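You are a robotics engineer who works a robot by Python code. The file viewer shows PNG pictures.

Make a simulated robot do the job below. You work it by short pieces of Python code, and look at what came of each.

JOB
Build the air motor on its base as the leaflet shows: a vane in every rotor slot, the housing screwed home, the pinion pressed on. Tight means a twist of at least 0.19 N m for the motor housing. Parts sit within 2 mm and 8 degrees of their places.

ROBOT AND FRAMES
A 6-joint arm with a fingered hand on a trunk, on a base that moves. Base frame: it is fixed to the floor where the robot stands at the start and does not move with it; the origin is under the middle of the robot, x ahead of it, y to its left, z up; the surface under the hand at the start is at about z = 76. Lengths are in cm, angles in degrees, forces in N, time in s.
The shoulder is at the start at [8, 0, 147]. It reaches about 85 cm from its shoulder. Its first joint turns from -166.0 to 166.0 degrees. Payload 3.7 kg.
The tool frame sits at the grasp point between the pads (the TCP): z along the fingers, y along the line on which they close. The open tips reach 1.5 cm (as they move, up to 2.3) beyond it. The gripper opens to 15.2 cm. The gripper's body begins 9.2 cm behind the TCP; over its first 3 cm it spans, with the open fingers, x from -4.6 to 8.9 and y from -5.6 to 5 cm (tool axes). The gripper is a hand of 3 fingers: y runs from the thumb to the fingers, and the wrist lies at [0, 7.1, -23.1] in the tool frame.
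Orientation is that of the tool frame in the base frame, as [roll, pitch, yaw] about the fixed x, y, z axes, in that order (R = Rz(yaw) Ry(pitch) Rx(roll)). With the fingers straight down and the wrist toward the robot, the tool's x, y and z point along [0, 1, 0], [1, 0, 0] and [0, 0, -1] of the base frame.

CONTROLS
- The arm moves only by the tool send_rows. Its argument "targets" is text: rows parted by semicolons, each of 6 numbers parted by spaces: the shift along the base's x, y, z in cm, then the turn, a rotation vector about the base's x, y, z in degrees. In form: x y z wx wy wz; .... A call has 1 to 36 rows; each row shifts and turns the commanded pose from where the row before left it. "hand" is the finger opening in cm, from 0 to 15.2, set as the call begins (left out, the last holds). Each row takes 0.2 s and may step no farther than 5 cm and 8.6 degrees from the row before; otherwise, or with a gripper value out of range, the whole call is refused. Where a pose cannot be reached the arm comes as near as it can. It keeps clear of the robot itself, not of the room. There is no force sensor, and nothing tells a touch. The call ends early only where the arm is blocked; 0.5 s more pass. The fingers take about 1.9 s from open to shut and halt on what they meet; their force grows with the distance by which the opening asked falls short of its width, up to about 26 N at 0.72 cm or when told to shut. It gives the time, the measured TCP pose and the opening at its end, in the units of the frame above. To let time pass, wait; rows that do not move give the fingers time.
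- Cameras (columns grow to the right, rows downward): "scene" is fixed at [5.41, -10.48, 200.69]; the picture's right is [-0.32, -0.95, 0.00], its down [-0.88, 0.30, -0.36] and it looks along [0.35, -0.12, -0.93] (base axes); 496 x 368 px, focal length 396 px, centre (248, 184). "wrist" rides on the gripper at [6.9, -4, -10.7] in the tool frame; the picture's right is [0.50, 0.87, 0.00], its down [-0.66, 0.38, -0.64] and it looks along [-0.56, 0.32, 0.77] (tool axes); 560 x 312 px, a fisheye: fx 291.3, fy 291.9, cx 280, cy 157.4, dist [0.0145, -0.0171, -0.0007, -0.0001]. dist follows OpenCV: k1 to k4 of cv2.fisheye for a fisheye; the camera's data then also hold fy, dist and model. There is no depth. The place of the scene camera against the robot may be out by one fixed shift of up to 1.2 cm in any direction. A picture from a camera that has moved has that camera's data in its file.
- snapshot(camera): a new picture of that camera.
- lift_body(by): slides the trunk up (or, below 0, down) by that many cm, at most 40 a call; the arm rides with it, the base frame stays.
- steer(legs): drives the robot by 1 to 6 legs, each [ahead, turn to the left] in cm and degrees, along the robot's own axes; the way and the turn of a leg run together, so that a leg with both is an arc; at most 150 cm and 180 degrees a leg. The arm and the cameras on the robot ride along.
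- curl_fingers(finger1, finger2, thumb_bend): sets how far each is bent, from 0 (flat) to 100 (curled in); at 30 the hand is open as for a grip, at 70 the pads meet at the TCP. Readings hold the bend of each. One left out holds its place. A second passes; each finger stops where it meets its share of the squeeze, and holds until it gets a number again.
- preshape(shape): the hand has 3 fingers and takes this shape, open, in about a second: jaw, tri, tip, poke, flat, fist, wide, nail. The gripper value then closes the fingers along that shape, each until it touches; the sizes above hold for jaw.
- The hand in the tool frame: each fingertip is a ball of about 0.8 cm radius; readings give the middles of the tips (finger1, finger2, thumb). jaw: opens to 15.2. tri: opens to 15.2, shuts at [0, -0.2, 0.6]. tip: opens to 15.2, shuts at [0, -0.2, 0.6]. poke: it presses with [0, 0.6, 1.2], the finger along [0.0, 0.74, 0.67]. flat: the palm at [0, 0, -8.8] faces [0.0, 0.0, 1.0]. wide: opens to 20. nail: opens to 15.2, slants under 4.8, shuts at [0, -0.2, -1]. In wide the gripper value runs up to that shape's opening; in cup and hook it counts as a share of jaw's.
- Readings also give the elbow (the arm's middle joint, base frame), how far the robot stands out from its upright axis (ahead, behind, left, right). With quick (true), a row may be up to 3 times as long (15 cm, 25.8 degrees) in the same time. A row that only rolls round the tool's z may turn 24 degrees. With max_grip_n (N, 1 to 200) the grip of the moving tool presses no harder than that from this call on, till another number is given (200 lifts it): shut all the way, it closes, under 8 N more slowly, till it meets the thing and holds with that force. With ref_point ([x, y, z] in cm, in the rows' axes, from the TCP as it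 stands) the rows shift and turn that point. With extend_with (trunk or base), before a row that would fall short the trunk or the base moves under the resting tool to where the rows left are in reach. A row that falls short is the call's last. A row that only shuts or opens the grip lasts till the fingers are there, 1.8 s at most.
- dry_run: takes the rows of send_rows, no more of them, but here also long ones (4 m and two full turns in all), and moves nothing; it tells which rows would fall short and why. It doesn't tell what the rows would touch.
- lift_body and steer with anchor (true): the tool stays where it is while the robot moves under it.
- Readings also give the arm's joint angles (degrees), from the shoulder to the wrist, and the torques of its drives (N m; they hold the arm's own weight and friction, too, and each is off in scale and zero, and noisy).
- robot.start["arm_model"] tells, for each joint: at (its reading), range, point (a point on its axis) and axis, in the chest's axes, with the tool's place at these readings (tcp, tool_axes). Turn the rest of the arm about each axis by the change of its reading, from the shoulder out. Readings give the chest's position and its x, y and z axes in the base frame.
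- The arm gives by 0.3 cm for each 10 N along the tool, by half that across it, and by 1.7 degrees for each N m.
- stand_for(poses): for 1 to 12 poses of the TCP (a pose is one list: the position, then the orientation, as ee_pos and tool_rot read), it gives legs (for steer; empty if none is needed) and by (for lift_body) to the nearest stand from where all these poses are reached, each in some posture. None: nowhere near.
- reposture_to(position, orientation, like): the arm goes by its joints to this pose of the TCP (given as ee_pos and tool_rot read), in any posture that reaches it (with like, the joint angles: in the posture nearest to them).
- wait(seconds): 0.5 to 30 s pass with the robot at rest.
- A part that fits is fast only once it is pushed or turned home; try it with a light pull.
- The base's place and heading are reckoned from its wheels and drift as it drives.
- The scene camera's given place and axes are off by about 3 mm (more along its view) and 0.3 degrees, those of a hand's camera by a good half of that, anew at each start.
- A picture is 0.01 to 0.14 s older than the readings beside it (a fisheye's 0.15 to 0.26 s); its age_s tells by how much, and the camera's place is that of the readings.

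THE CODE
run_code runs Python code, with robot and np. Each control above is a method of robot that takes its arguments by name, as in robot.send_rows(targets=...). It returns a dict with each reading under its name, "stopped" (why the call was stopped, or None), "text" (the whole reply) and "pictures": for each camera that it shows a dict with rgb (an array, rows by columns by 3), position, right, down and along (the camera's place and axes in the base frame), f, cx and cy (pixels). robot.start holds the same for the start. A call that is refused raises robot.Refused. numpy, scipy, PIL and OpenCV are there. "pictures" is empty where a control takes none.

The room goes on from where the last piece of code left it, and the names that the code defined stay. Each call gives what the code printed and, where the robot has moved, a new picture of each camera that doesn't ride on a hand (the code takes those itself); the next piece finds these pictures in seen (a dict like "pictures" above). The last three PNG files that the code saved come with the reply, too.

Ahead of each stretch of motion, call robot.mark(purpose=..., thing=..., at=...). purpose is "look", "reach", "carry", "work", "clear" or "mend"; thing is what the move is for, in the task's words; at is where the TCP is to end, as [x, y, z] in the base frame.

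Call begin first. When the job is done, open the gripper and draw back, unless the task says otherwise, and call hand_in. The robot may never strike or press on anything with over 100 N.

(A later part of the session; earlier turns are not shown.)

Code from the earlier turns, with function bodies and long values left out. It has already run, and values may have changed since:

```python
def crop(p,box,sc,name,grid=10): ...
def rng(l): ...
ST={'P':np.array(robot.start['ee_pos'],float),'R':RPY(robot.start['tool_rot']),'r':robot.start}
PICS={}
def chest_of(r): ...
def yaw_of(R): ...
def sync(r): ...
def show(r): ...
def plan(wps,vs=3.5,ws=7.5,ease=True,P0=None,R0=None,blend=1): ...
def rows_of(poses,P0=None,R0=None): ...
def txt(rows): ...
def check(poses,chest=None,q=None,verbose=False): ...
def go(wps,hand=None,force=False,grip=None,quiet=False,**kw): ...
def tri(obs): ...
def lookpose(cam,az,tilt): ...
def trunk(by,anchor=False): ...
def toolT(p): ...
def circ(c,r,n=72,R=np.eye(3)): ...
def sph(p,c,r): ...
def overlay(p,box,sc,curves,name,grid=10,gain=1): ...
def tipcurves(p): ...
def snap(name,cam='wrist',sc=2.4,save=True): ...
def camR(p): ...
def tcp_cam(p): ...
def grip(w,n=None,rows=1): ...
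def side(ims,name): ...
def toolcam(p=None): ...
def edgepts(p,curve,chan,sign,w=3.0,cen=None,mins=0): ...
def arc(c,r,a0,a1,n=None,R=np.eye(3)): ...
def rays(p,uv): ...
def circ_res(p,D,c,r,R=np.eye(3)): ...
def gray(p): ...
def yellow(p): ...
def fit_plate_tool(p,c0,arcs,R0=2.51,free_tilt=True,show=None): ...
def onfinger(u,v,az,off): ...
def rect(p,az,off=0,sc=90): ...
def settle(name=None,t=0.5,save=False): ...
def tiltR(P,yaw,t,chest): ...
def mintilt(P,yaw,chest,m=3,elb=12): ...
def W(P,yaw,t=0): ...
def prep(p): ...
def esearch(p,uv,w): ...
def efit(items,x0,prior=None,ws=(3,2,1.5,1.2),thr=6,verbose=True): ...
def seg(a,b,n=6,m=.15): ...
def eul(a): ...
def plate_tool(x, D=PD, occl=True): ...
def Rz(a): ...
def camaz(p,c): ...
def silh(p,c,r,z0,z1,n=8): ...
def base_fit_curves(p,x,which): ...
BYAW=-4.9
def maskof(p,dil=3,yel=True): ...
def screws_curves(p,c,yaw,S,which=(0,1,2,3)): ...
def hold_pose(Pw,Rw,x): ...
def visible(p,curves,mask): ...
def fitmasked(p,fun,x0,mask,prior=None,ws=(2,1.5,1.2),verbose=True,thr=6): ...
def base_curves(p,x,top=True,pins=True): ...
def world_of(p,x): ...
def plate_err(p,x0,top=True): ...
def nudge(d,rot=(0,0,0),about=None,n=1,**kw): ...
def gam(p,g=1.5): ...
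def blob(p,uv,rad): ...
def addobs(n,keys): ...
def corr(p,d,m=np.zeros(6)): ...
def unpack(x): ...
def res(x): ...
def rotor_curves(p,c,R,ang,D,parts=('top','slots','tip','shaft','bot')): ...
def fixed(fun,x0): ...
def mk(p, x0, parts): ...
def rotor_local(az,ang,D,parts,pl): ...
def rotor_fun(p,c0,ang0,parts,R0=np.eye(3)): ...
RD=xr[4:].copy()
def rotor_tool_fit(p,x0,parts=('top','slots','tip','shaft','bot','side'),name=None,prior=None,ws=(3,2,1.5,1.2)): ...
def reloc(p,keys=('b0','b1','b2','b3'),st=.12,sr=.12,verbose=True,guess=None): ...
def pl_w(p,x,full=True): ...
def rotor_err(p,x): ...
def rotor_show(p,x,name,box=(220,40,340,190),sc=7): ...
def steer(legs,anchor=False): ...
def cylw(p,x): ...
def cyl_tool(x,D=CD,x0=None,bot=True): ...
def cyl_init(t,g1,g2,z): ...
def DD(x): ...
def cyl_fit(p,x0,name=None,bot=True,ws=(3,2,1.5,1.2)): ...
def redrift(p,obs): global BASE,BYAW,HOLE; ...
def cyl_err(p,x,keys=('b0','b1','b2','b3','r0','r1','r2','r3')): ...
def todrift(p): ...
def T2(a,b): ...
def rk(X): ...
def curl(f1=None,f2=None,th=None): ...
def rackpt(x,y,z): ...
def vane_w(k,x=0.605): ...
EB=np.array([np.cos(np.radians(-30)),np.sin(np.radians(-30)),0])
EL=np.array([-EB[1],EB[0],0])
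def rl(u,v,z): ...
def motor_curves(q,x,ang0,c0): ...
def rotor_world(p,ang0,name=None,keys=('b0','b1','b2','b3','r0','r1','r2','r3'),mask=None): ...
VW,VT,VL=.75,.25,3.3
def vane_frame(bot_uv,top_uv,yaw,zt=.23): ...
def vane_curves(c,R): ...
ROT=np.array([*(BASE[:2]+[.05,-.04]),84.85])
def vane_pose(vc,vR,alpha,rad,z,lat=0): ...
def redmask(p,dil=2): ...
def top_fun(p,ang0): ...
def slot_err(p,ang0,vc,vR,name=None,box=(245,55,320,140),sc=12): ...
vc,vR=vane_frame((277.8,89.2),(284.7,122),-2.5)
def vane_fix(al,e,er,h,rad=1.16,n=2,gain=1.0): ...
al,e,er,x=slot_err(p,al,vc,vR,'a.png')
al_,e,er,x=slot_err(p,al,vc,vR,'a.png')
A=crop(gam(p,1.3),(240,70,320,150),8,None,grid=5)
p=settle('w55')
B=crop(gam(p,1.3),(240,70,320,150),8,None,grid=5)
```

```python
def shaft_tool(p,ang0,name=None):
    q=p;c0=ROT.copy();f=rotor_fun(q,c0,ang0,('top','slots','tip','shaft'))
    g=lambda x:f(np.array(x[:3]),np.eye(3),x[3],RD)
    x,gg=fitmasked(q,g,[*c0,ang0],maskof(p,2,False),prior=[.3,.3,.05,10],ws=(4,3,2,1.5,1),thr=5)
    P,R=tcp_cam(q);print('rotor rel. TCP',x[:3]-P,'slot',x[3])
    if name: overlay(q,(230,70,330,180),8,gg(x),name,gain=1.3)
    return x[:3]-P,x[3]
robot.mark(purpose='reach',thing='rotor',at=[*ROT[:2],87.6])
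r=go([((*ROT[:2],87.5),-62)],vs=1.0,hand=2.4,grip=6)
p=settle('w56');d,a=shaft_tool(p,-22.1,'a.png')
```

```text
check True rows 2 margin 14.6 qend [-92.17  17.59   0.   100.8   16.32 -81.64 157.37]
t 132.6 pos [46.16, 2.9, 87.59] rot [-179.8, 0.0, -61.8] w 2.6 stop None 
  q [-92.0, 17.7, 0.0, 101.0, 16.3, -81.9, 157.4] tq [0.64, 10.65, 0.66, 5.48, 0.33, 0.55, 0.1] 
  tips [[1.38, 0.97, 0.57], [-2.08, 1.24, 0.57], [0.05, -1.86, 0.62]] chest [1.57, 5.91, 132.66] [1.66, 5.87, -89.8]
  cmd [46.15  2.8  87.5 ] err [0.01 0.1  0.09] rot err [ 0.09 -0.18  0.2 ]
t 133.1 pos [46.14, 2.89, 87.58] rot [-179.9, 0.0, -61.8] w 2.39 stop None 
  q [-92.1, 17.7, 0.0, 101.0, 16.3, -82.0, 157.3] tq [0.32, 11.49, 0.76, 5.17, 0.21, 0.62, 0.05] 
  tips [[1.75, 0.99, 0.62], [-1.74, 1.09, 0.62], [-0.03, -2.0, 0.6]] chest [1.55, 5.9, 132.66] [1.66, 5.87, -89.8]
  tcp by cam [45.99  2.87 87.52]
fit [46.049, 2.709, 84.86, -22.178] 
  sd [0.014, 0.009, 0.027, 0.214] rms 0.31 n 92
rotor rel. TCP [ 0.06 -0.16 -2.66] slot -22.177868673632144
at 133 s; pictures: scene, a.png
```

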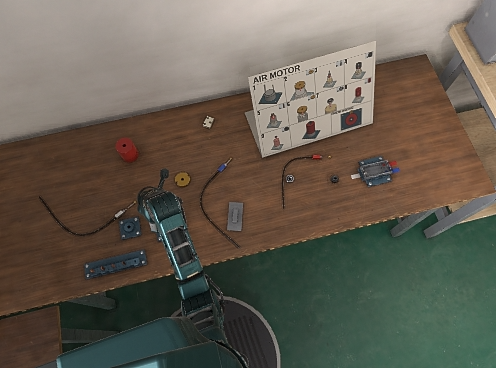

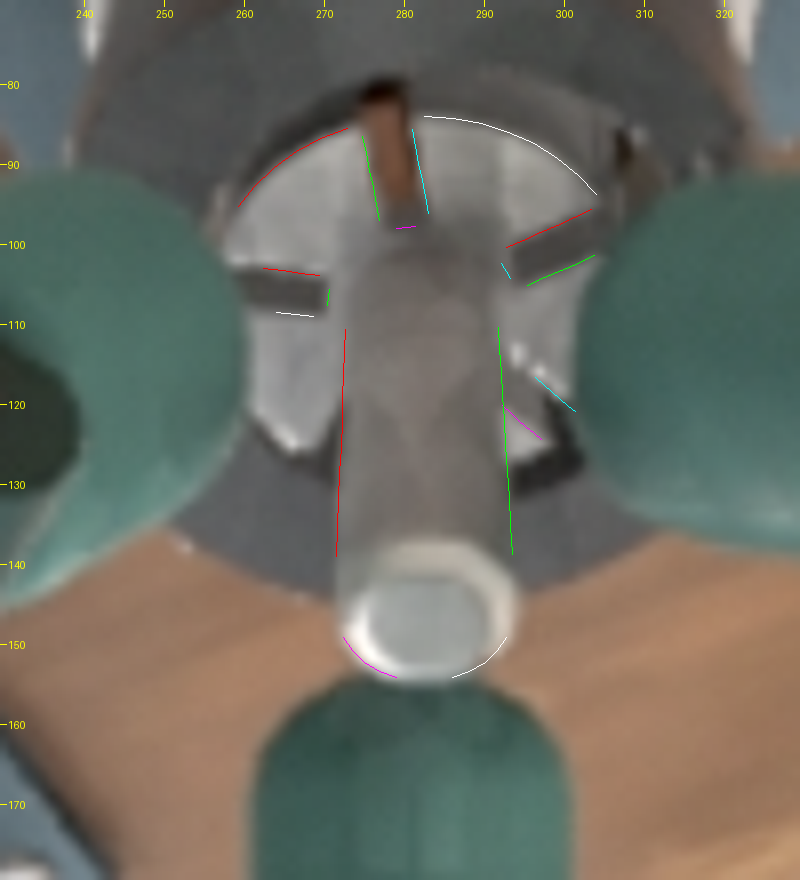

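```python
r=nudge([d[0],d[1],0],hand=0,grip=6)
r=grip(0,6)
p=snap('w57',save=False);A=crop(gam(p,1.3),(230,60,330,170),6.5,None,grid=10)
robot.mark(purpose='work',thing='rotor',at=ST['P'].tolist())
r=go([(ST['P'],-26)],ws=7)
p=snap('w58',save=False);B=crop(gam(p,1.3),(230,60,330,170),6.5,None,grid=10);side([A,B],'a.png')
```

```text
check True rows 1 margin 14.9 qend [-91.91  17.69   0.   100.64  16.47 -81.65 157.14]
t 133.7 pos [46.4, 2.79, 87.53] rot [-179.9, 0.0, -61.8] w 1.25 stop None 
  q [-91.7, 17.9, 0.0, 100.7, 16.5, -81.9, 157.0] tq [0.32, 11.36, 0.82, 4.98, 0.27, 0.66, 0.07] 
  tips [[1.23, 0.7, 0.65], [-1.36, 0.63, 0.68], [-0.02, -1.56, 0.63]] chest [1.57, 5.89, 132.66] [1.66, 5.87, -89.8]
  cmd [46.22  2.64 87.5 ] err [0.18 0.15 0.03] rot err [ 0.05 -0.09  0.2 ]
t 134.3 pos [46.39, 2.8, 87.49] rot [-179.9, 0.0, -61.7] w 0.61 stop None 
  q [-91.8, 17.9, 0.0, 100.7, 16.5, -81.9, 157.0] tq [0.21, 11.11, 0.79, 5.3, 0.26, 0.8, 0.02] 
  tips [[0.9, 0.56, 0.65], [-1.02, 0.65, 0.62], [-0.01, -1.19, 0.54]] chest [1.59, 5.89, 132.65] [1.66, 5.87, -89.8]
check True rows 7 margin 17.8 qend [-87.58  22.64   0.    92.73  36.21 -95.4  123.84]
t 136.2 pos [46.17, 2.76, 87.56] rot [-179.9, -0.1, -25.9] w 0.63 stop None 
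  q [-87.4, 22.7, 0.0, 92.8, 36.3, -95.4, 123.8] tq [-0.07, 12.36, 0.87, 4.65, 0.32, 0.46, 0.05] 
  tips [[0.9, 0.56, 0.65], [-0.98, 0.5, 0.57], [-0.01, -1.19, 0.54]] chest [1.56, 5.88, 132.66] [1.66, 5.87, -89.8]
  cmd [46.22  2.64 87.5 ] err [-0.05  0.12  0.06] rot err [ 0.05 -0.13  0.1 ]
at 136 s; pictures: scene, a.png
```

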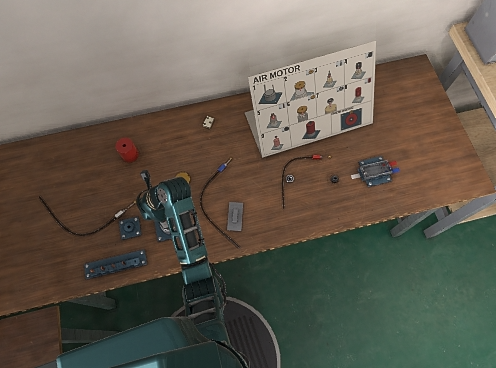

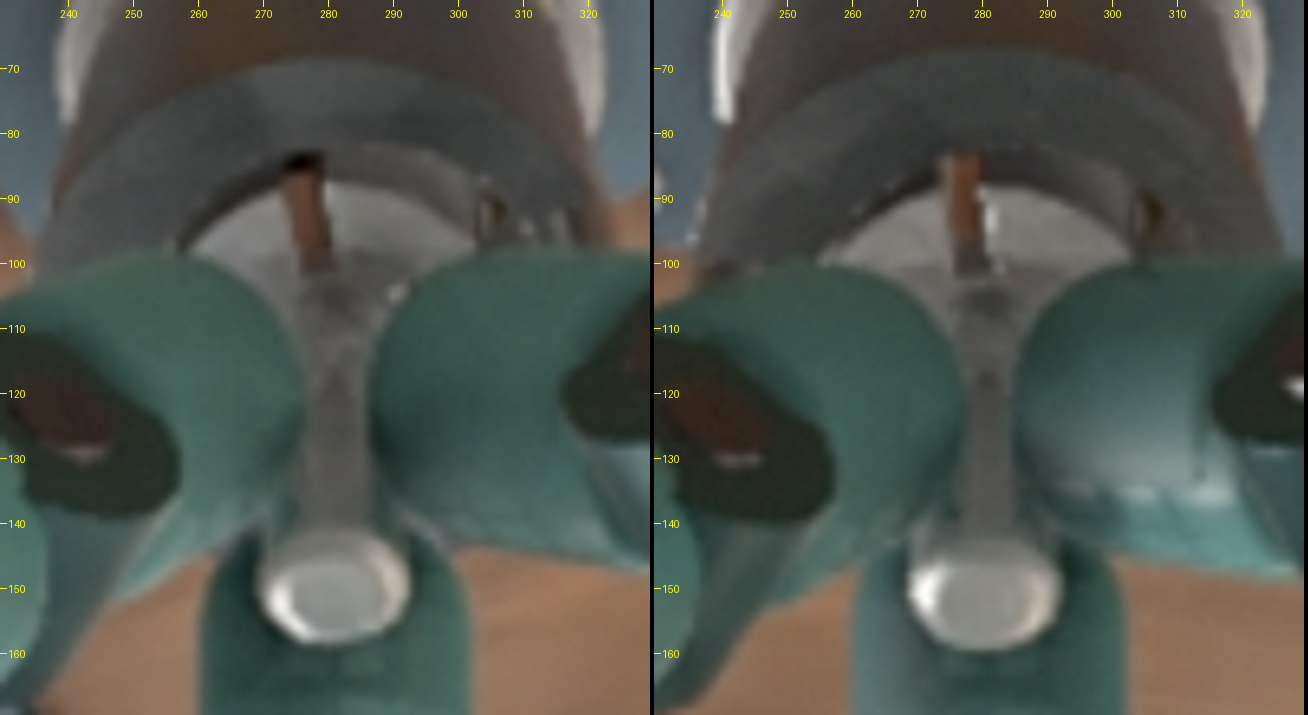

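```python
r=go([(ST['P']+[0.05,0,0],11)],ws=7)
robot.mark(purpose='clear',thing='rotor',at=(ST['P']+[0,0,3]).tolist())
r=grip(3.0,18)
p=settle('w59');d,a=shaft_tool(p,49.9,'a.png')
```

```text
check True rows 7 margin 1.2 qend [ -87.08   30.34    0.     79.46   43.01 -113.77   92.93]
t 137.8 pos [46.19, 2.8, 87.55] rot [-179.8, -0.1, 10.8] w 0.64 stop None 
  q [-86.9, 30.3, 0.0, 79.7, 43.2, -113.8, 93.1] tq [0.02, 13.67, 0.83, 4.36, 0.51, 0.11, -0.02] 
  tips [[0.9, 0.56, 0.65], [-0.98, 0.5, 0.57], [-0.01, -1.19, 0.54]] chest [1.57, 5.9, 132.66] [1.66, 5.87, -89.8]
  cmd [46.27  2.64 87.5 ] err [-0.08  0.16  0.05] rot err [ 0.22 -0.06 -0.2 ]
t 139.2 pos [46.19, 2.8, 87.53] rot [-179.9, -0.1, 10.7] w 3.03 stop None 
  q [-86.9, 30.3, 0.0, 79.6, 43.1, -113.7, 93.1] tq [0.28, 13.44, 0.82, 4.71, 0.6, 0.15, 0.06] 
  tips [[2.02, 1.15, 0.56], [-2.01, 1.22, 0.63], [0.01, -2.31, 0.48]] chest [1.57, 5.89, 132.66] [1.66, 5.87, -89.8]
t 139.7 pos [46.2, 2.8, 87.54] rot [-179.9, -0.1, 10.7] w 3.02 stop None 
  q [-86.9, 30.3, 0.0, 79.6, 43.1, -113.7, 93.1] tq [0.21, 13.58, 0.81, 4.65, 0.58, 0.13, 0.07] 
  tips [[2.02, 1.15, 0.56], [-2.01, 1.22, 0.63], [0.01, -2.31, 0.48]] chest [1.57, 5.89, 132.66] [1.66, 5.87, -89.8]
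  tcp by cam [46.18  2.71 87.5 ]
fit [46.124, 2.674, 84.956, 46.535] 
  sd [0.011, 0.01, 0.023, 0.185] rms 0.30 n 113
rotor rel. TCP [-0.06 -0.03 -2.55] slot 46.534753908689225
at 140 s; pictures: scene, a.png
```

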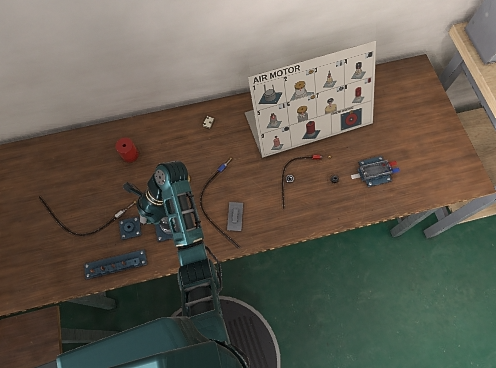

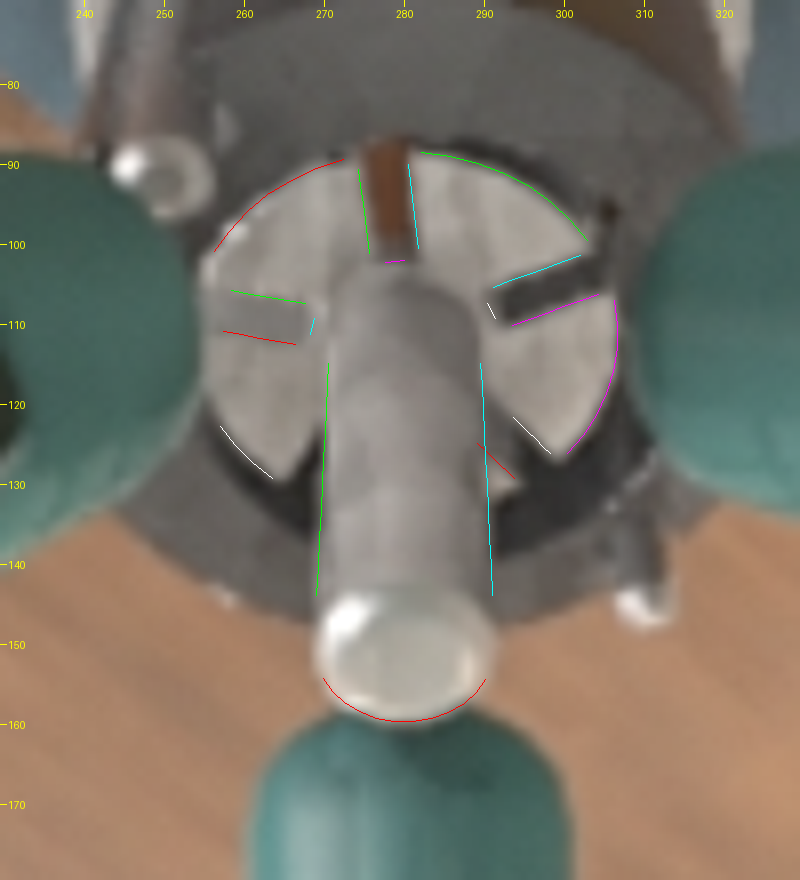

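```python
RACKOFF=np.array([38.05-.2*np.cos(np.radians(BYAW)),16.15,80.27])   # commanded pose that gripped vane 1
def to_rack(k):
    tgt=RACKOFF+Rz(BYAW)@[0,3.21*k,0]
    robot.mark(purpose='reach',thing='vane',at=tgt.tolist())
    P=ST['P'].copy();y=yaw_of(ST['R'])
    r=go([(P+[0,0,.8],y-10),(P+[0,0,3.2],min(y-25,-15)),(np.r_[tgt[:2]+[1.5,-2],86.5],BYAW-30),(np.r_[tgt[:2],83.0],BYAW-30),(tgt,BYAW-30)],vs=2.5)
    return tgt
r=curl(65,57,65)
tgt=to_rack(1)
p=settle('w60')
crop(gam(p,1.4),(240,75,325,150),11,'a.png',grid=5)
```

```text
t 140.6 pos [46.2, 2.8, 87.54] rot [-179.9, -0.1, 10.7] w 1.55 stop None 
  q [-86.9, 30.3, 0.0, 79.6, 43.1, -113.7, 93.1] tq [0.28, 13.49, 0.88, 4.64, 0.57, 0.15, 0.08] 
  tips [[1.46, 0.93, 0.59], [-3.06, 1.72, 0.56], [-0.03, -1.72, 0.6]] chest [1.57, 5.89, 132.66] [1.66, 5.87, -89.8]
  bend [65.0, 56.0, 65.0]
check True rows 14 margin 2.7 qend [-115.6    10.86    0.     94.41   19.2   -70.02  150.41]
t 143.9 pos [38.33, 19.45, 80.28] rot [-180.0, 0.1, -35.4] w 1.55 stop None 
  q [-115.3, 11.2, 0.0, 94.1, 19.4, -70.2, 150.3] tq [0.51, 9.27, 0.81, 5.47, 0.4, 0.67, 0.03] 
  tips [[1.46, 0.93, 0.59], [-3.06, 1.72, 0.56], [-0.03, -1.72, 0.6]] chest [1.56, 5.9, 132.66] [1.66, 5.87, -89.8]
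  cmd [38.16 19.35 80.27] err [0.17 0.1  0.01] rot err [0.06 0.08 0.05]
t 144.4 pos [38.34, 19.46, 80.27] rot [-179.9, 0.1, -35.4] w 1.55 stop None 
  q [-115.3, 11.2, 0.0, 94.1, 19.5, -70.2, 150.3] tq [0.3, 9.37, 0.82, 5.85, 0.27, 0.56, 0.07] 
  tips [[1.46, 0.93, 0.59], [-3.06, 1.72, 0.56], [-0.03, -1.72, 0.6]] chest [1.56, 5.9, 132.66] [1.66, 5.87, -89.8]
  tcp by cam [38.18 19.49 80.31]
at 144 s; pictures: scene, a.png
```

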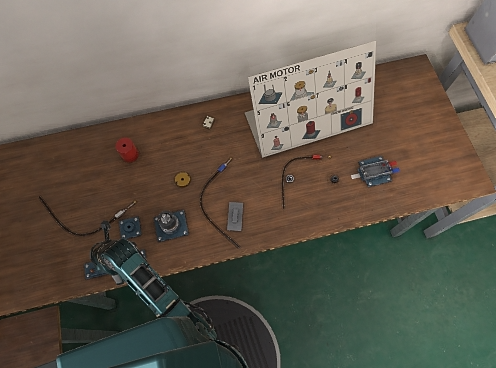

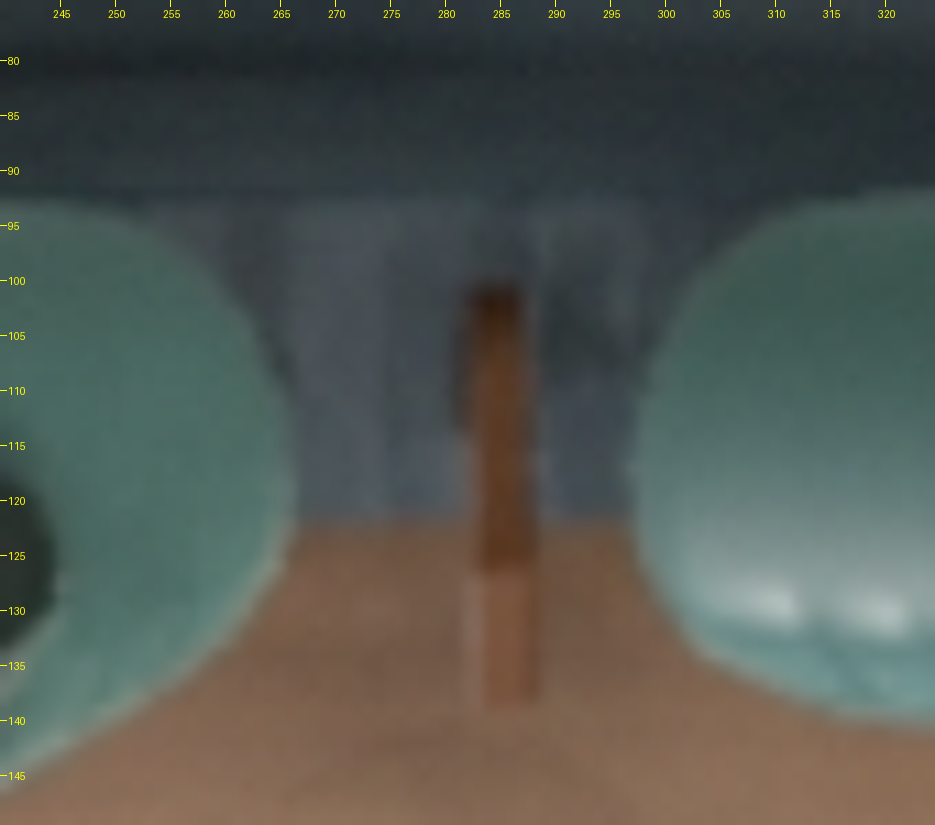

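```python
def redness(p):
    a=p['rgb'].astype(float);return a[...,0]-a[...,2]
def row_center(p,v0,v1,u0=268,u1=296):
    a=redness(p)[v0:v1,u0:u1].mean(0);lo=np.median(np.r_[a[:4],a[-4:]]);w=np.clip(a-(lo+.4*(a.max()-lo)),0,None)
    return (w*np.arange(u0,u1)).sum()/w.sum()
def rack_measure(p):
    u=row_center(p,106,118);ui=int(round(u));g=p['rgb'].astype(float)[:,ui-1:ui+2].mean((1,2));d=np.gradient(g)
    k=116+np.argmax(d[116:134]);v=k+.5*(d[k-1]-d[k+1])/(d[k-1]-2*d[k]+d[k+1])
    z=(tcp_cam(p)[0][2]+p['r']['ee_pos'][2])/2-80.17
    rad=rl(u,v,z)[0]-VW/2;lat=rl(u,112,1.4)[1]
    print('vane u %.1f top edge v %.1f ztop %.2f radial %.2f lateral %.2f'%(u,v,z,rad,lat));return rad,lat,z
def rack_grip(p,name,th=69.7):
    rad,lat,z=rack_measure(p)
    d=ST['R']@(EB*(rad-.45)+EL*(lat-.06));d[2]=.23-z
    if np.linalg.norm(d)>.07: nudge(d,grip=10,quiet=True)
    curl(71,None,th)
    robot.mark(purpose='carry',thing='vane',at=[46.8,2.6,86.8])
    nudge([0,0,2.2],n=4,quiet=True)
    p=settle(name);crop(gam(p,1.4),(262,78,302,145),16,'a.png',grid=5);return p
p=rack_grip(PICS['w60'],'w61')
```

```text
vane u 284.8 top edge v 126.5 ztop 0.12 radial 0.30 lateral 0.22
check True rows 1 margin 21.6 qend [-115.5    10.54    0.     95.1    19.22  -70.4   150.44]
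  cmd [37.99 19.21 80.38] err [0.11 0.02 0.05] rot err [ 0.08 -0.06  0.05]
t 146.2 pos [38.11, 19.24, 80.43] rot [-179.9, 0.1, -35.4] w 0.16 stop None 
  q [-115.2, 10.8, 0.0, 95.1, 19.5, -70.7, 150.4] tq [0.28, 9.3, 0.82, 5.62, 0.34, 0.57, 0.08] 
  tips [[0.73, 0.38, 0.59], [-3.06, 1.72, 0.56], [0.0, -1.16, 0.6]] chest [1.56, 5.89, 132.66] [1.66, 5.87, -89.8]
  bend [70.0, 56.0, 69.0]
check True rows 4 margin 20.0 qend [-115.51   11.21    0.     99.03   18.74  -74.74  152.02]
  cmd [37.99 19.21 82.58] err [0.05 0.09 0.19] rot err [0.14 0.02 0.05]
t 147.9 pos [38.05, 19.29, 82.76] rot [-179.9, 0.1, -35.4] w 0.06 stop None 
  q [-115.3, 11.4, 0.0, 99.2, 18.9, -75.1, 152.1] tq [0.27, 9.9, 0.77, 5.35, 0.26, 0.58, 0.05] 
  tips [[0.64, 0.41, 0.59], [-3.06, 1.72, 0.56], [0.0, -1.16, 0.6]] chest [1.56, 5.9, 132.66] [1.66, 5.87, -89.8]
  tcp by cam [37.86 19.36 82.81]
at 148 s; pictures: scene, a.png
```

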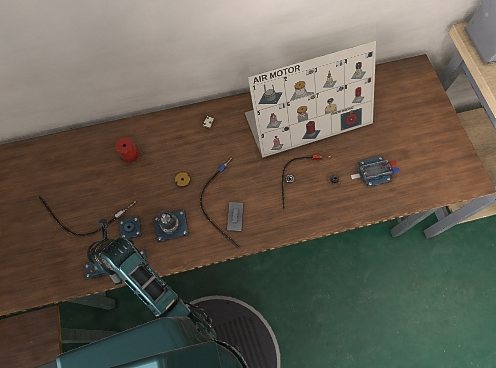

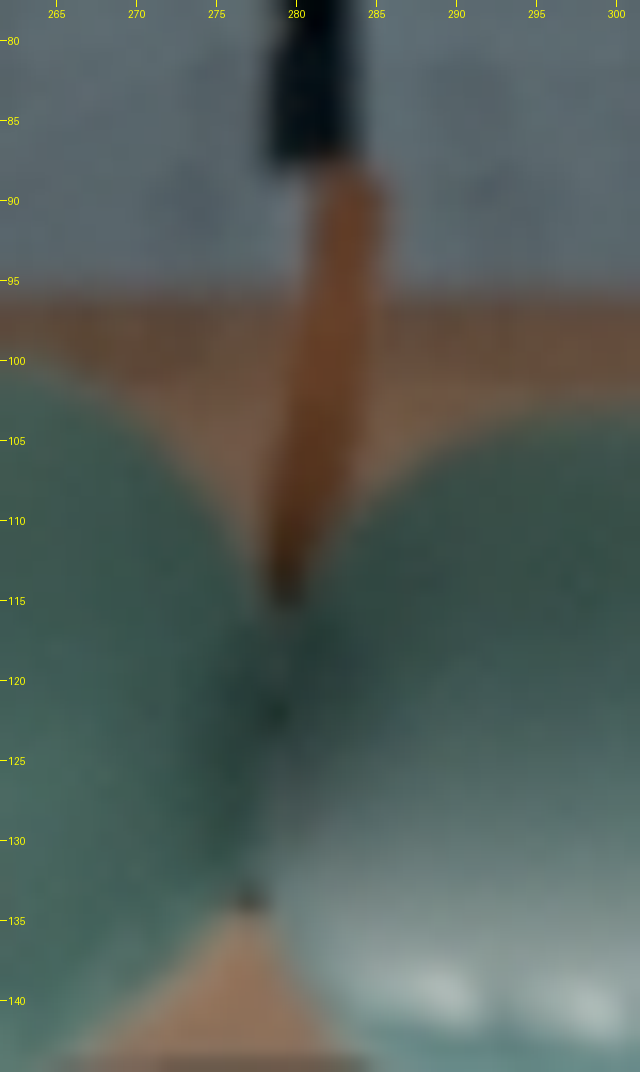

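```python
def vane_info(vc,vR): print('radial %.2f lat %.2f swing %.1f lean %.1f'%(vc@EB,vc@EL,np.degrees(np.arcsin(vR[:,2]@EB)),np.degrees(np.arcsin(vR[:,2]@EL))))
def to_slot(vc,vR,alpha,name,h=1.0):
    P,R=vane_pose(vc,vR,alpha,1.14,84.85+h);P=P+[0,-.13,0]
    go([(ST['P']+[0,0,3],ST['R']),((43,min(ST['P'][1]-4,14),91.5),-42),(P+[0,1,3.4],R),(P+[0,0,2.6],R),(P,R)],vs=2.5,quiet=True)
    p=settle(name);out=slot_err(p,alpha,vc,vR,'a.png');crop(gam(p,1.3),(260,72,300,127),18,'b.png',grid=5);return out
vc,vR=vane_frame((283.2,87.7),(278.3,122),2,zt=.26);vane_info(vc,vR)
al,e,er,x=to_slot(vc,vR,-25.5,'w62')
```

```text
radial 0.52 lat 0.14 swing 1.3 lean 4.4
check True rows 13 margin 17.0 qend [-87.36  19.94   0.   100.5   27.62 -86.24 149.13]
  cmd [46.73  2.23 89.42] err [-0.1   0.05  0.04] rot err [-0.17  0.01 -0.13]
t 151.4 pos [46.63, 2.29, 89.48] rot [-176.8, 3.1, -53.5] w 0.06 stop None 
  q [-87.3, 19.9, 0.0, 101.1, 27.4, -86.6, 149.4] tq [0.23, 11.19, 0.99, 5.34, 0.4, 0.57, 0.1] 
  tips [[0.64, 0.41, 0.59], [-3.06, 1.72, 0.56], [0.0, -1.16, 0.6]] chest [1.56, 5.9, 132.66] [1.66, 5.87, -89.8]
  tcp by cam [46.56  2.35 89.59]
fit [46.031, 2.847, 84.858, -25.804, 0.032, -0.021] 
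  sd [0.016, 0.011, 0.035, 0.33, 0.008, 0.009] rms 0.30 n 98
slot -25.8 vane foot: radial 1.137 lateral -0.082 height 1.16 rot [-0.11 -0.22  0.27]
at 151 s; pictures: scene, a.png, b.png
```

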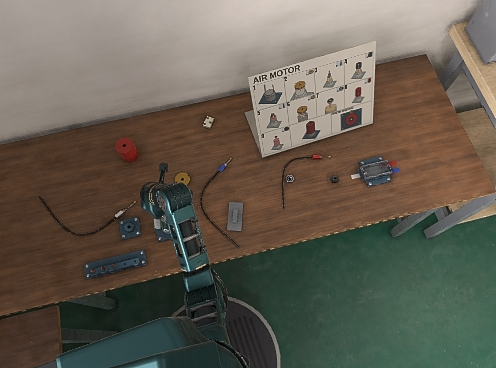

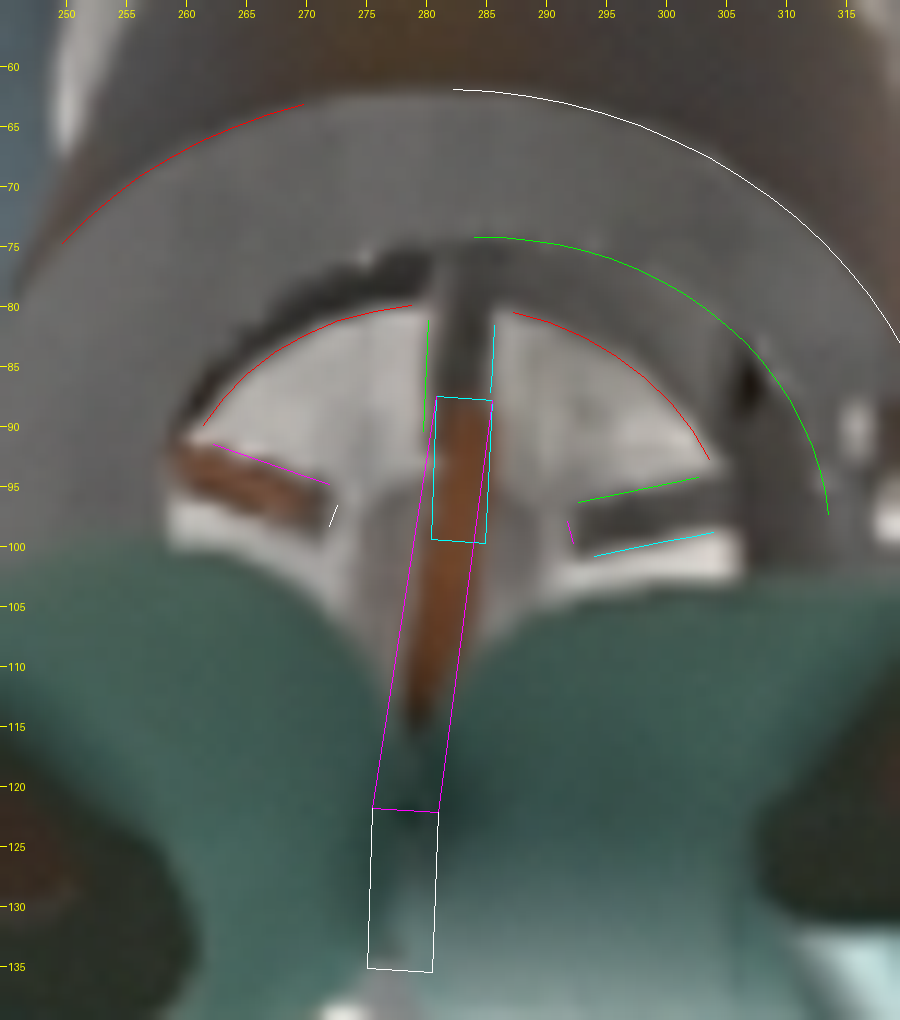

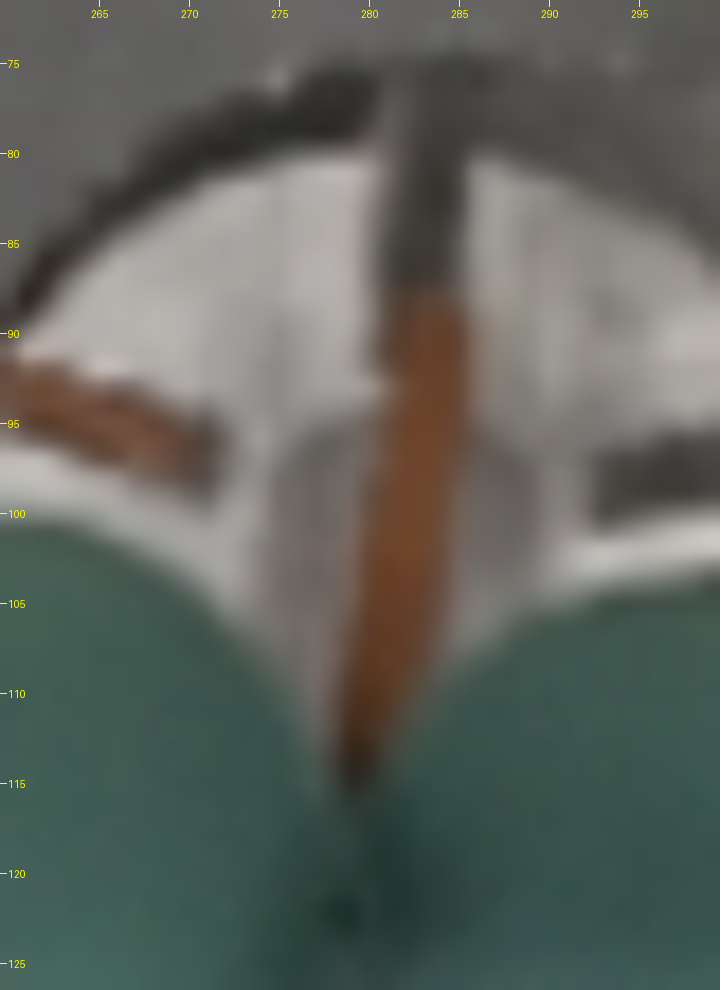

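```python
vc,vR=vane_frame((283.5,87.6),(278.8,122),2.5,zt=.26)
al,e,er,x=slot_err(PICS['w62'],-25.5,vc,vR)
r=vane_fix(al,e,er,0.3)
p=settle('w63');al_,e,er,x=slot_err(p,al,vc,vR,'a.png')
crop(gam(p,1.3),(260,72,300,127),18,'b.png',grid=5)
```

```text
fit [46.031, 2.847, 84.858, -25.804, 0.032, -0.021] 
  sd [0.016, 0.011, 0.035, 0.33, 0.008, 0.009] rms 0.30 n 98
slot -25.8 vane foot: radial 1.144 lateral -0.094 height 1.16 rot [ 0.   -0.31 -0.23]
check True rows 2 margin 23.3 qend [-87.39  19.68   0.    98.95  27.87 -84.87 148.26]
t 152.1 pos [46.86, 2.36, 88.64] rot [-177.1, 3.6, -53.0] w 0.06 stop None 
  q [-87.4, 20.0, 0.0, 99.0, 27.8, -85.4, 148.4] tq [-0.1, 10.9, 0.87, 5.28, 0.43, 0.62, 0.08] 
  tips [[0.64, 0.41, 0.59], [-3.06, 1.72, 0.56], [0.0, -1.16, 0.6]] chest [1.59, 5.89, 132.66] [1.66, 5.87, -89.8]
  cmd [46.8   2.3  88.56] err [0.06 0.06 0.08] rot err [0.   0.13 0.25]
t 152.6 pos [46.85, 2.36, 88.66] rot [-177.2, 3.5, -53.0] w 0.06 stop None 
  q [-87.4, 20.0, 0.0, 99.1, 27.8, -85.4, 148.4] tq [0.18, 11.1, 0.94, 5.24, 0.48, 0.52, 0.11] 
  tips [[0.64, 0.41, 0.59], [-3.06, 1.72, 0.56], [0.0, -1.16, 0.6]] chest [1.58, 5.89, 132.66] [1.66, 5.87, -89.8]
  tcp by cam [46.72  2.41 88.67]
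fit [46.07, 2.788, 84.843, -25.656, 0.038, -0.039] 
  sd [0.019, 0.013, 0.039, 0.74, 0.009, 0.011] rms 0.31 n 68
slot -25.7 vane foot: radial 1.165 lateral 0.074 height 0.25 rot [0.08 0.23 0.12]
at 153 s; pictures: scene, a.png, b.png
```

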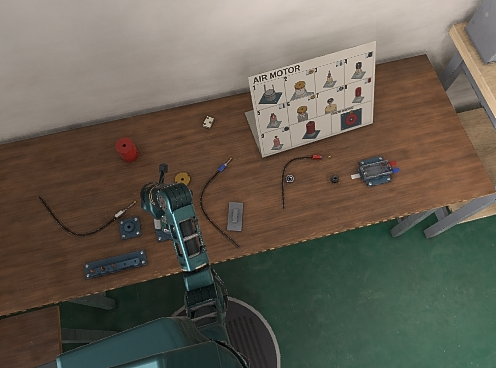

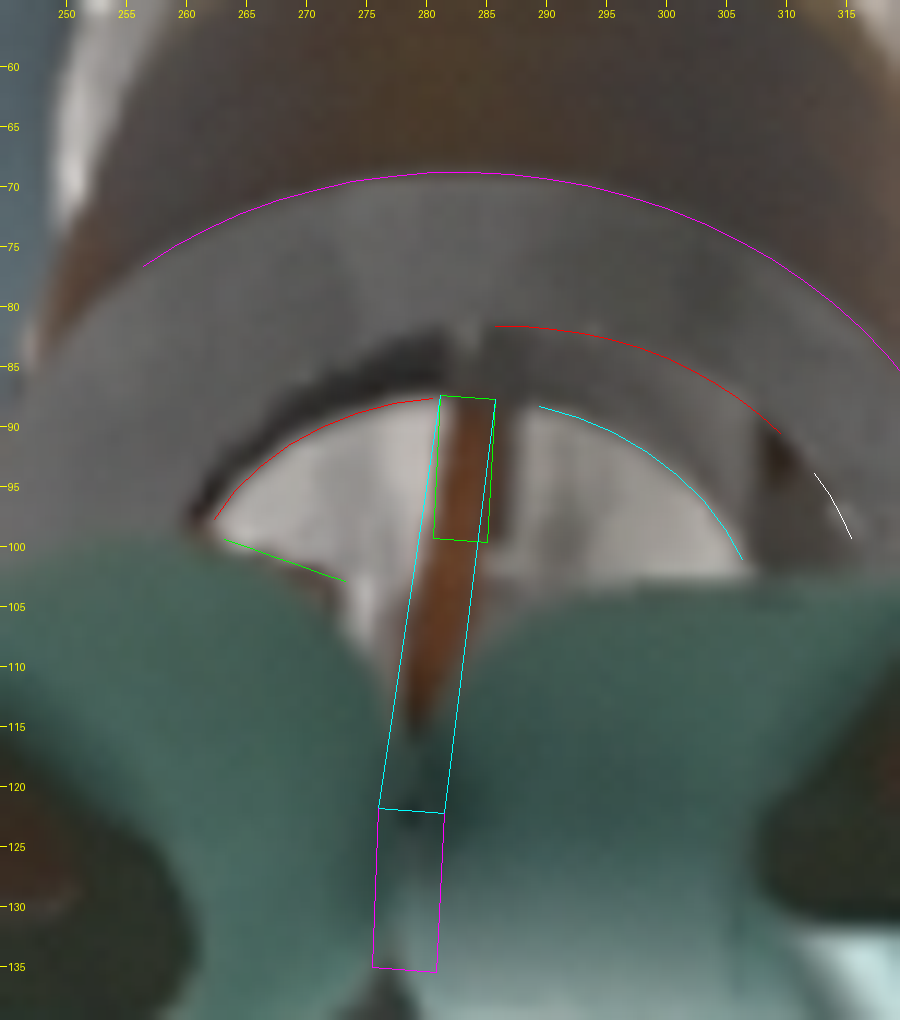

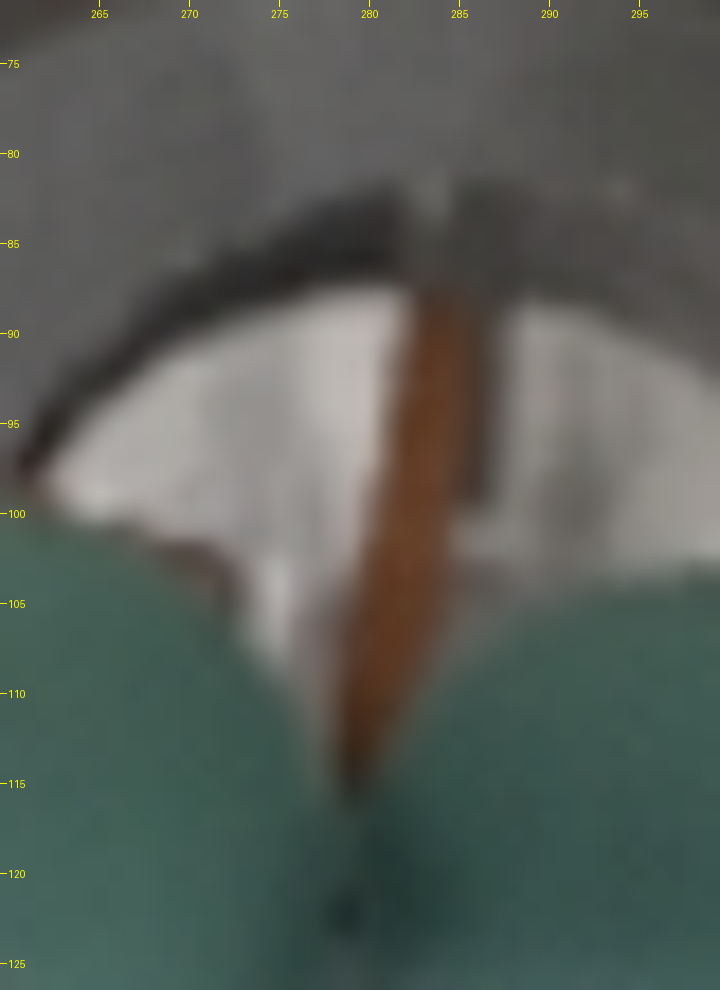

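```python
r=nudge(Rz(al)@[0,-.07,-.13])
p=settle('w64');al_,e,er,x=slot_err(p,al,vc,vR)
crop(gam(p,1.3),(260,72,300,127),18,'b.png',grid=5)
```

```text
check True rows 1 margin 23.9 qend [-87.31  19.52   0.    98.89  27.92 -84.72 148.09]
t 153.1 pos [46.79, 2.16, 88.5] rot [-177.2, 3.5, -53.0] w 0.06 stop None 
  q [-87.2, 19.9, 0.0, 98.9, 27.9, -85.3, 148.2] tq [0.43, 11.23, 0.73, 5.0, 0.44, 0.64, 0.06] 
  tips [[0.64, 0.41, 0.59], [-3.06, 1.72, 0.56], [0.0, -1.16, 0.6]] chest [1.56, 5.89, 132.66] [1.66, 5.87, -89.8]
  cmd [46.77  2.24 88.43] err [ 0.02 -0.08  0.07] rot err [-0.14  0.15  0.25]
t 153.6 pos [46.8, 2.15, 88.49] rot [-177.2, 3.5, -53.0] w 0.06 stop None 
  q [-87.2, 19.9, 0.0, 98.9, 27.9, -85.2, 148.2] tq [0.26, 11.58, 0.63, 5.14, 0.42, 0.57, 0.08] 
  tips [[0.64, 0.41, 0.59], [-3.06, 1.72, 0.56], [0.0, -1.16, 0.6]] chest [1.56, 5.89, 132.66] [1.66, 5.87, -89.8]
  tcp by cam [46.72  2.28 88.63]
fit [46.053, 2.754, 84.832, -24.813, 0.042, -0.025] 
  sd [0.019, 0.013, 0.04, 0.561, 0.009, 0.01] rms 0.29 n 68
slot -24.8 vane foot: radial 1.228 lateral -0.037 height 0.23 rot [-0.02  0.15 -0.77]
at 154 s; pictures: scene, b.png
```

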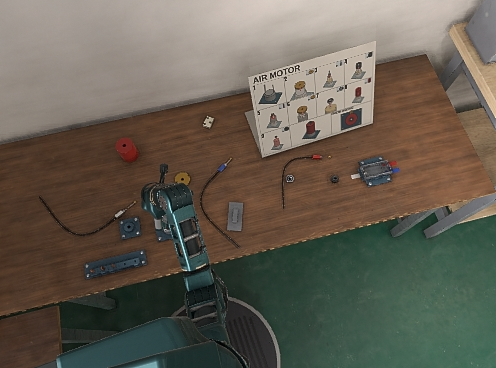

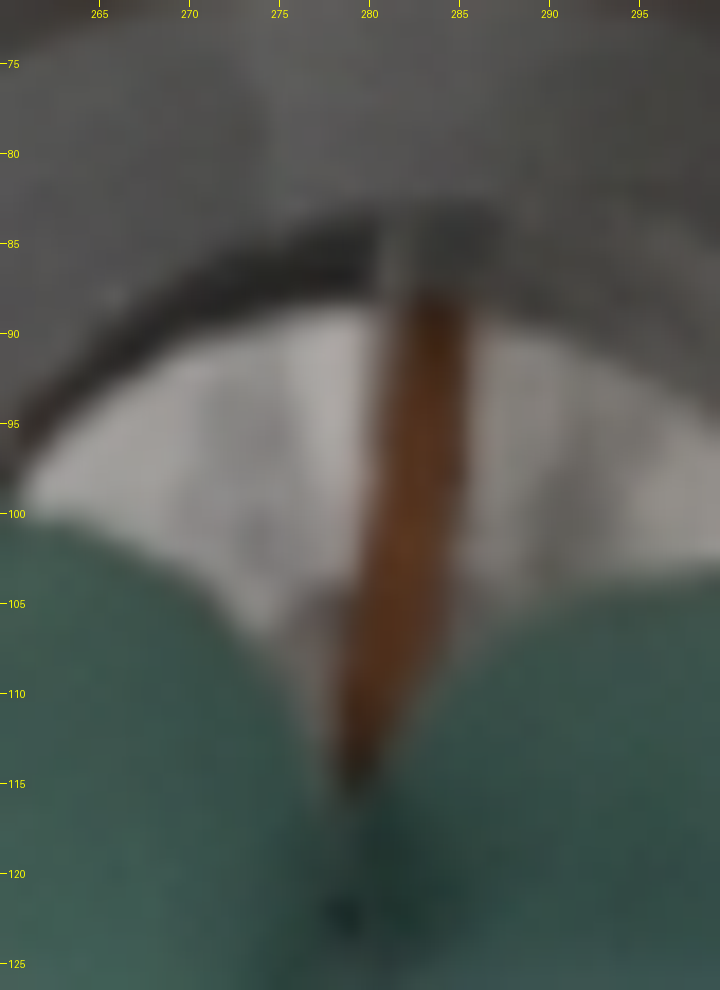

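```python
r=nudge(Rz(al)@[-.03,.025,-.6],n=4)
p=settle('w65');al_,e,er,x=slot_err(p,al,vc,vR)
side([crop(gam(PICS['w64'],1.3),(260,72,300,127),15,None,grid=5),crop(gam(p,1.3),(260,72,300,127),15,None,grid=5)],'b.png')
```

```text
check True rows 4 margin 24.0 qend [-87.36  19.18   0.    98.05  27.95 -83.65 147.58]
t 154.9 pos [46.81, 2.36, 87.97] rot [-177.2, 3.5, -53.0] w 0.06 stop None 
  q [-87.3, 19.4, 0.0, 98.2, 27.9, -84.2, 147.7] tq [0.08, 11.86, 0.93, 4.9, 0.45, 0.62, 0.05] 
  tips [[0.64, 0.41, 0.59], [-3.06, 1.72, 0.56], [0.0, -1.16, 0.6]] chest [1.56, 5.89, 132.66] [1.66, 5.87, -89.8]
  cmd [46.75  2.28 87.83] err [0.06 0.08 0.14] rot err [-0.14  0.15  0.25]
t 155.4 pos [46.85, 2.34, 87.98] rot [-177.2, 3.5, -53.0] w 0.06 stop None 
  q [-87.3, 19.5, 0.0, 98.1, 27.9, -84.2, 147.6] tq [0.22, 11.74, 0.87, 5.24, 0.43, 0.56, 0.09] 
  tips [[0.64, 0.41, 0.59], [-3.06, 1.72, 0.56], [0.0, -1.16, 0.6]] chest [1.56, 5.89, 132.66] [1.66, 5.87, -89.8]
  tcp by cam [46.82  2.42 87.96]
fit [46.16, 2.869, 84.833, -24.957, 0.036, -0.044] 
  sd [0.023, 0.018, 0.043, 0.807, 0.011, 0.015] rms 0.30 n 55
slot -25.0 vane foot: radial 1.210 lateral -0.002 height -0.45 rot [ 0.01  0.18 -0.56]
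at 155 s; pictures: scene, b.png
```

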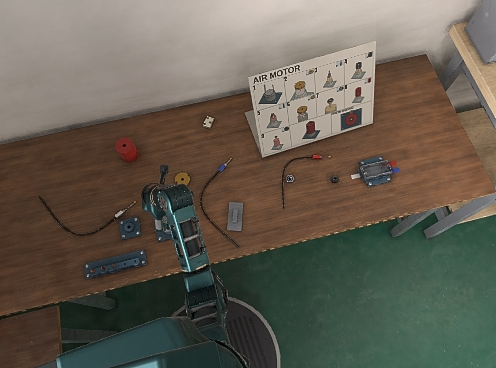

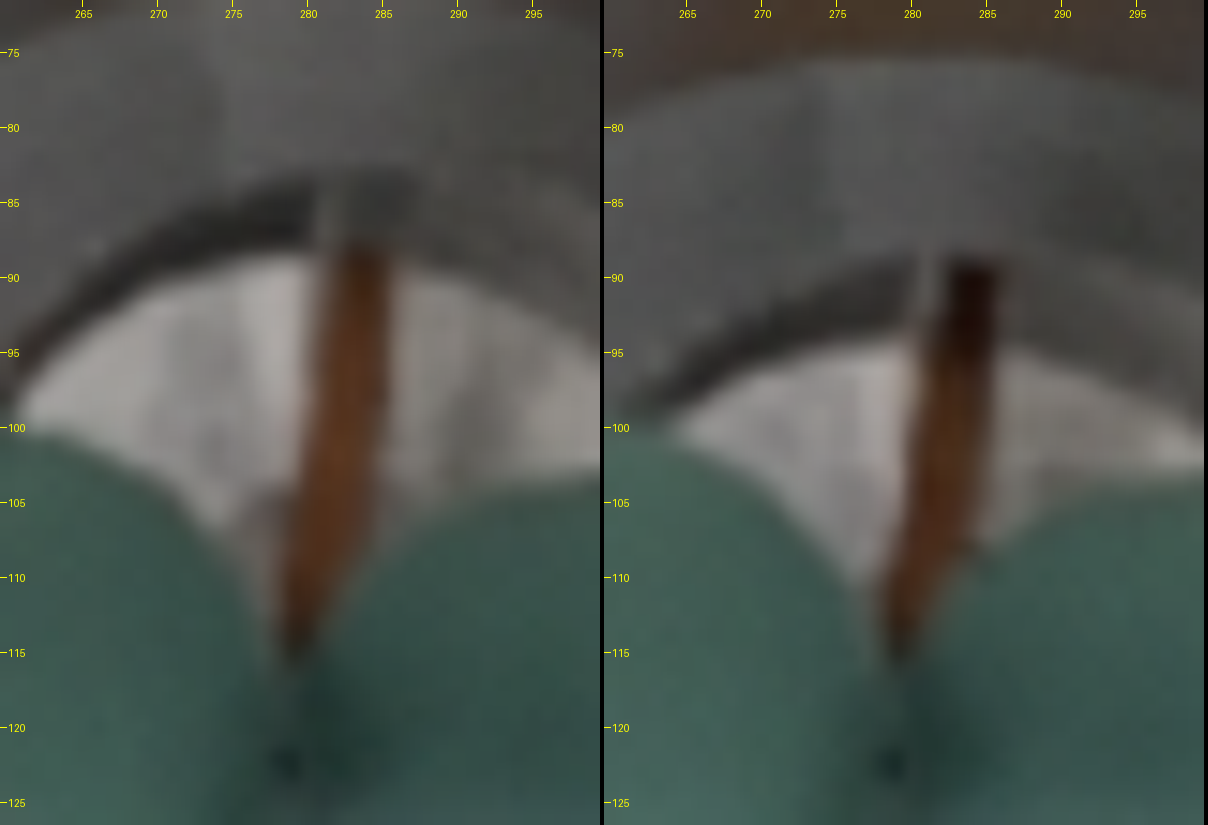

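```python
def vane_drop(al,e,name):
    nudge(Rz(al)@[1.12-e[0],0,-1.55-e[2]],n=4,quiet=True)
    robot.mark(purpose='clear',thing='vane',at=ST['P'].tolist())
    curl(64,None,64)
    p=snap(name,save=False);crop(gam(p,1.3),(240,70,320,150),10,'a.png',grid=5)
vane_drop(al,e,'w66')
```

```text
check True rows 4 margin 24.7 qend [-87.41  18.46   0.    96.66  28.05 -81.77 146.62]
  cmd [46.67  2.32 86.73] err [0.05 0.13 0.1 ] rot err [-0.14  0.15  0.25]
t 157.6 pos [46.71, 2.48, 86.82] rot [-177.2, 3.5, -53.0] w 1.71 stop None 
  q [-87.4, 18.7, 0.0, 96.8, 27.9, -82.2, 146.8] tq [0.24, 11.58, 0.88, 5.13, 0.41, 0.58, 0.1] 
  tips [[1.47, 0.87, 0.62], [-3.06, 1.72, 0.56], [-0.03, -1.97, 0.56]] chest [1.56, 5.9, 132.66] [1.66, 5.87, -89.8]
  bend [66.0, 56.0, 64.0]
at 158 s; pictures: scene, a.png
```

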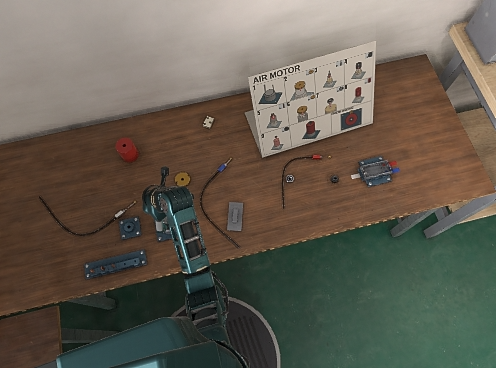

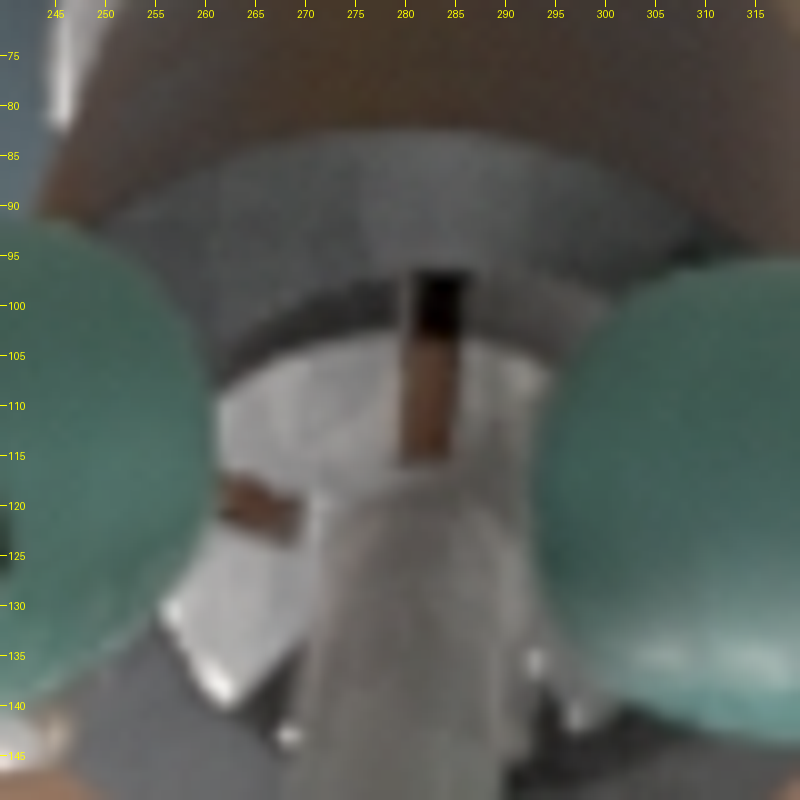

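```python
def index_rotor(y0,y1,name,aexp):
    robot.mark(purpose='reach',thing='rotor',at=[46.15,2.7,87.5])
    go([((46.1,2.68,87.5),y0)],vs=1.0,hand=2.0,grip=7,quiet=True)
    grip(0,7)
    robot.mark(purpose='work',thing='rotor',at=[46.2,2.7,87.5])
    go([((46.24,2.66,87.5),y1)],ws=7.5)
    robot.mark(purpose='clear',thing='rotor',at=[46.2,2.7,90.5])
    curl(65,57,65)
    p=settle(name);return shaft_tool(p,aexp,'a.png')
d,a=index_rotor(-67,11,'w67',49)
```

```text
check True rows 3 margin 9.7 qend [-92.84  17.12   0.   101.52  12.85 -80.63 162.32]
  cmd [46.1   2.68 87.5 ] err [0.09 0.02 0.18] rot err [0.01 0.22 0.2 ]
t 160.2 pos [46.05, 2.74, 87.75] rot [179.8, 0.1, -66.7] w 0.59 stop None 
  q [-92.7, 17.5, 0.0, 101.6, 13.0, -81.2, 162.2] tq [0.38, 11.39, 0.89, 5.73, 0.2, 0.71, 0.04] 
  tips [[0.98, 0.59, 0.59], [-0.92, 0.56, 0.61], [-0.04, -1.13, 0.56]] chest [1.58, 5.9, 132.66] [1.66, 5.87, -89.8]
check True rows 12 margin 1.2 qend [ -87.08   30.26    0.     79.61   43.03 -113.81   92.98]
t 163.1 pos [46.32, 2.73, 87.63] rot [-179.9, -0.2, 11.0] w 0.61 stop None 
  q [-87.0, 30.3, 0.0, 80.0, 43.2, -113.9, 93.3] tq [-0.04, 13.99, 0.83, 4.45, 0.61, 0.29, 0.07] 
  tips [[0.98, 0.59, 0.59], [-0.92, 0.56, 0.61], [-0.04, -1.13, 0.56]] chest [1.56, 5.89, 132.66] [1.66, 5.87, -89.8]
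  cmd [46.24  2.66 87.5 ] err [0.08 0.07 0.13] rot err [ 0.14 -0.18  0.  ]
t 164.4 pos [46.33, 2.74, 87.61] rot [-179.9, -0.2, 10.7] w 1.54 stop None 
  q [-87.0, 30.3, 0.0, 80.0, 43.2, -113.8, 93.4] tq [0.26, 13.33, 0.7, 4.54, 0.56, 0.13, 0.06] 
  tips [[1.54, 0.9, 0.59], [-1.5, 0.9, 0.61], [-0.01, -1.68, 0.67]] chest [1.57, 5.9, 132.66] [1.66, 5.87, -89.8]
  bend [65.0, 65.0, 65.0]
t 164.9 pos [46.33, 2.73, 87.61] rot [-179.9, -0.2, 10.7] w 1.55 stop None 
  q [-87.0, 30.3, 0.0, 80.0, 43.2, -113.8, 93.4] tq [0.36, 13.52, 0.85, 4.8, 0.57, 0.15, 0.08] 
  tips [[1.6, 0.92, 0.67], [-1.7, 0.93, 0.48], [0.03, -1.8, 0.61]] chest [1.57, 5.89, 132.66] [1.66, 5.87, -89.8]
  tcp by cam [46.12  2.92 87.54]
fit [46.156, 2.815, 84.871, 50.389] 
  sd [0.022, 0.02, 0.054, 0.397] rms 0.35 n 58
rotor rel. TCP [ 0.03 -0.1  -2.67] slot 50.38851651603824
at 165 s; pictures: scene, a.png
```

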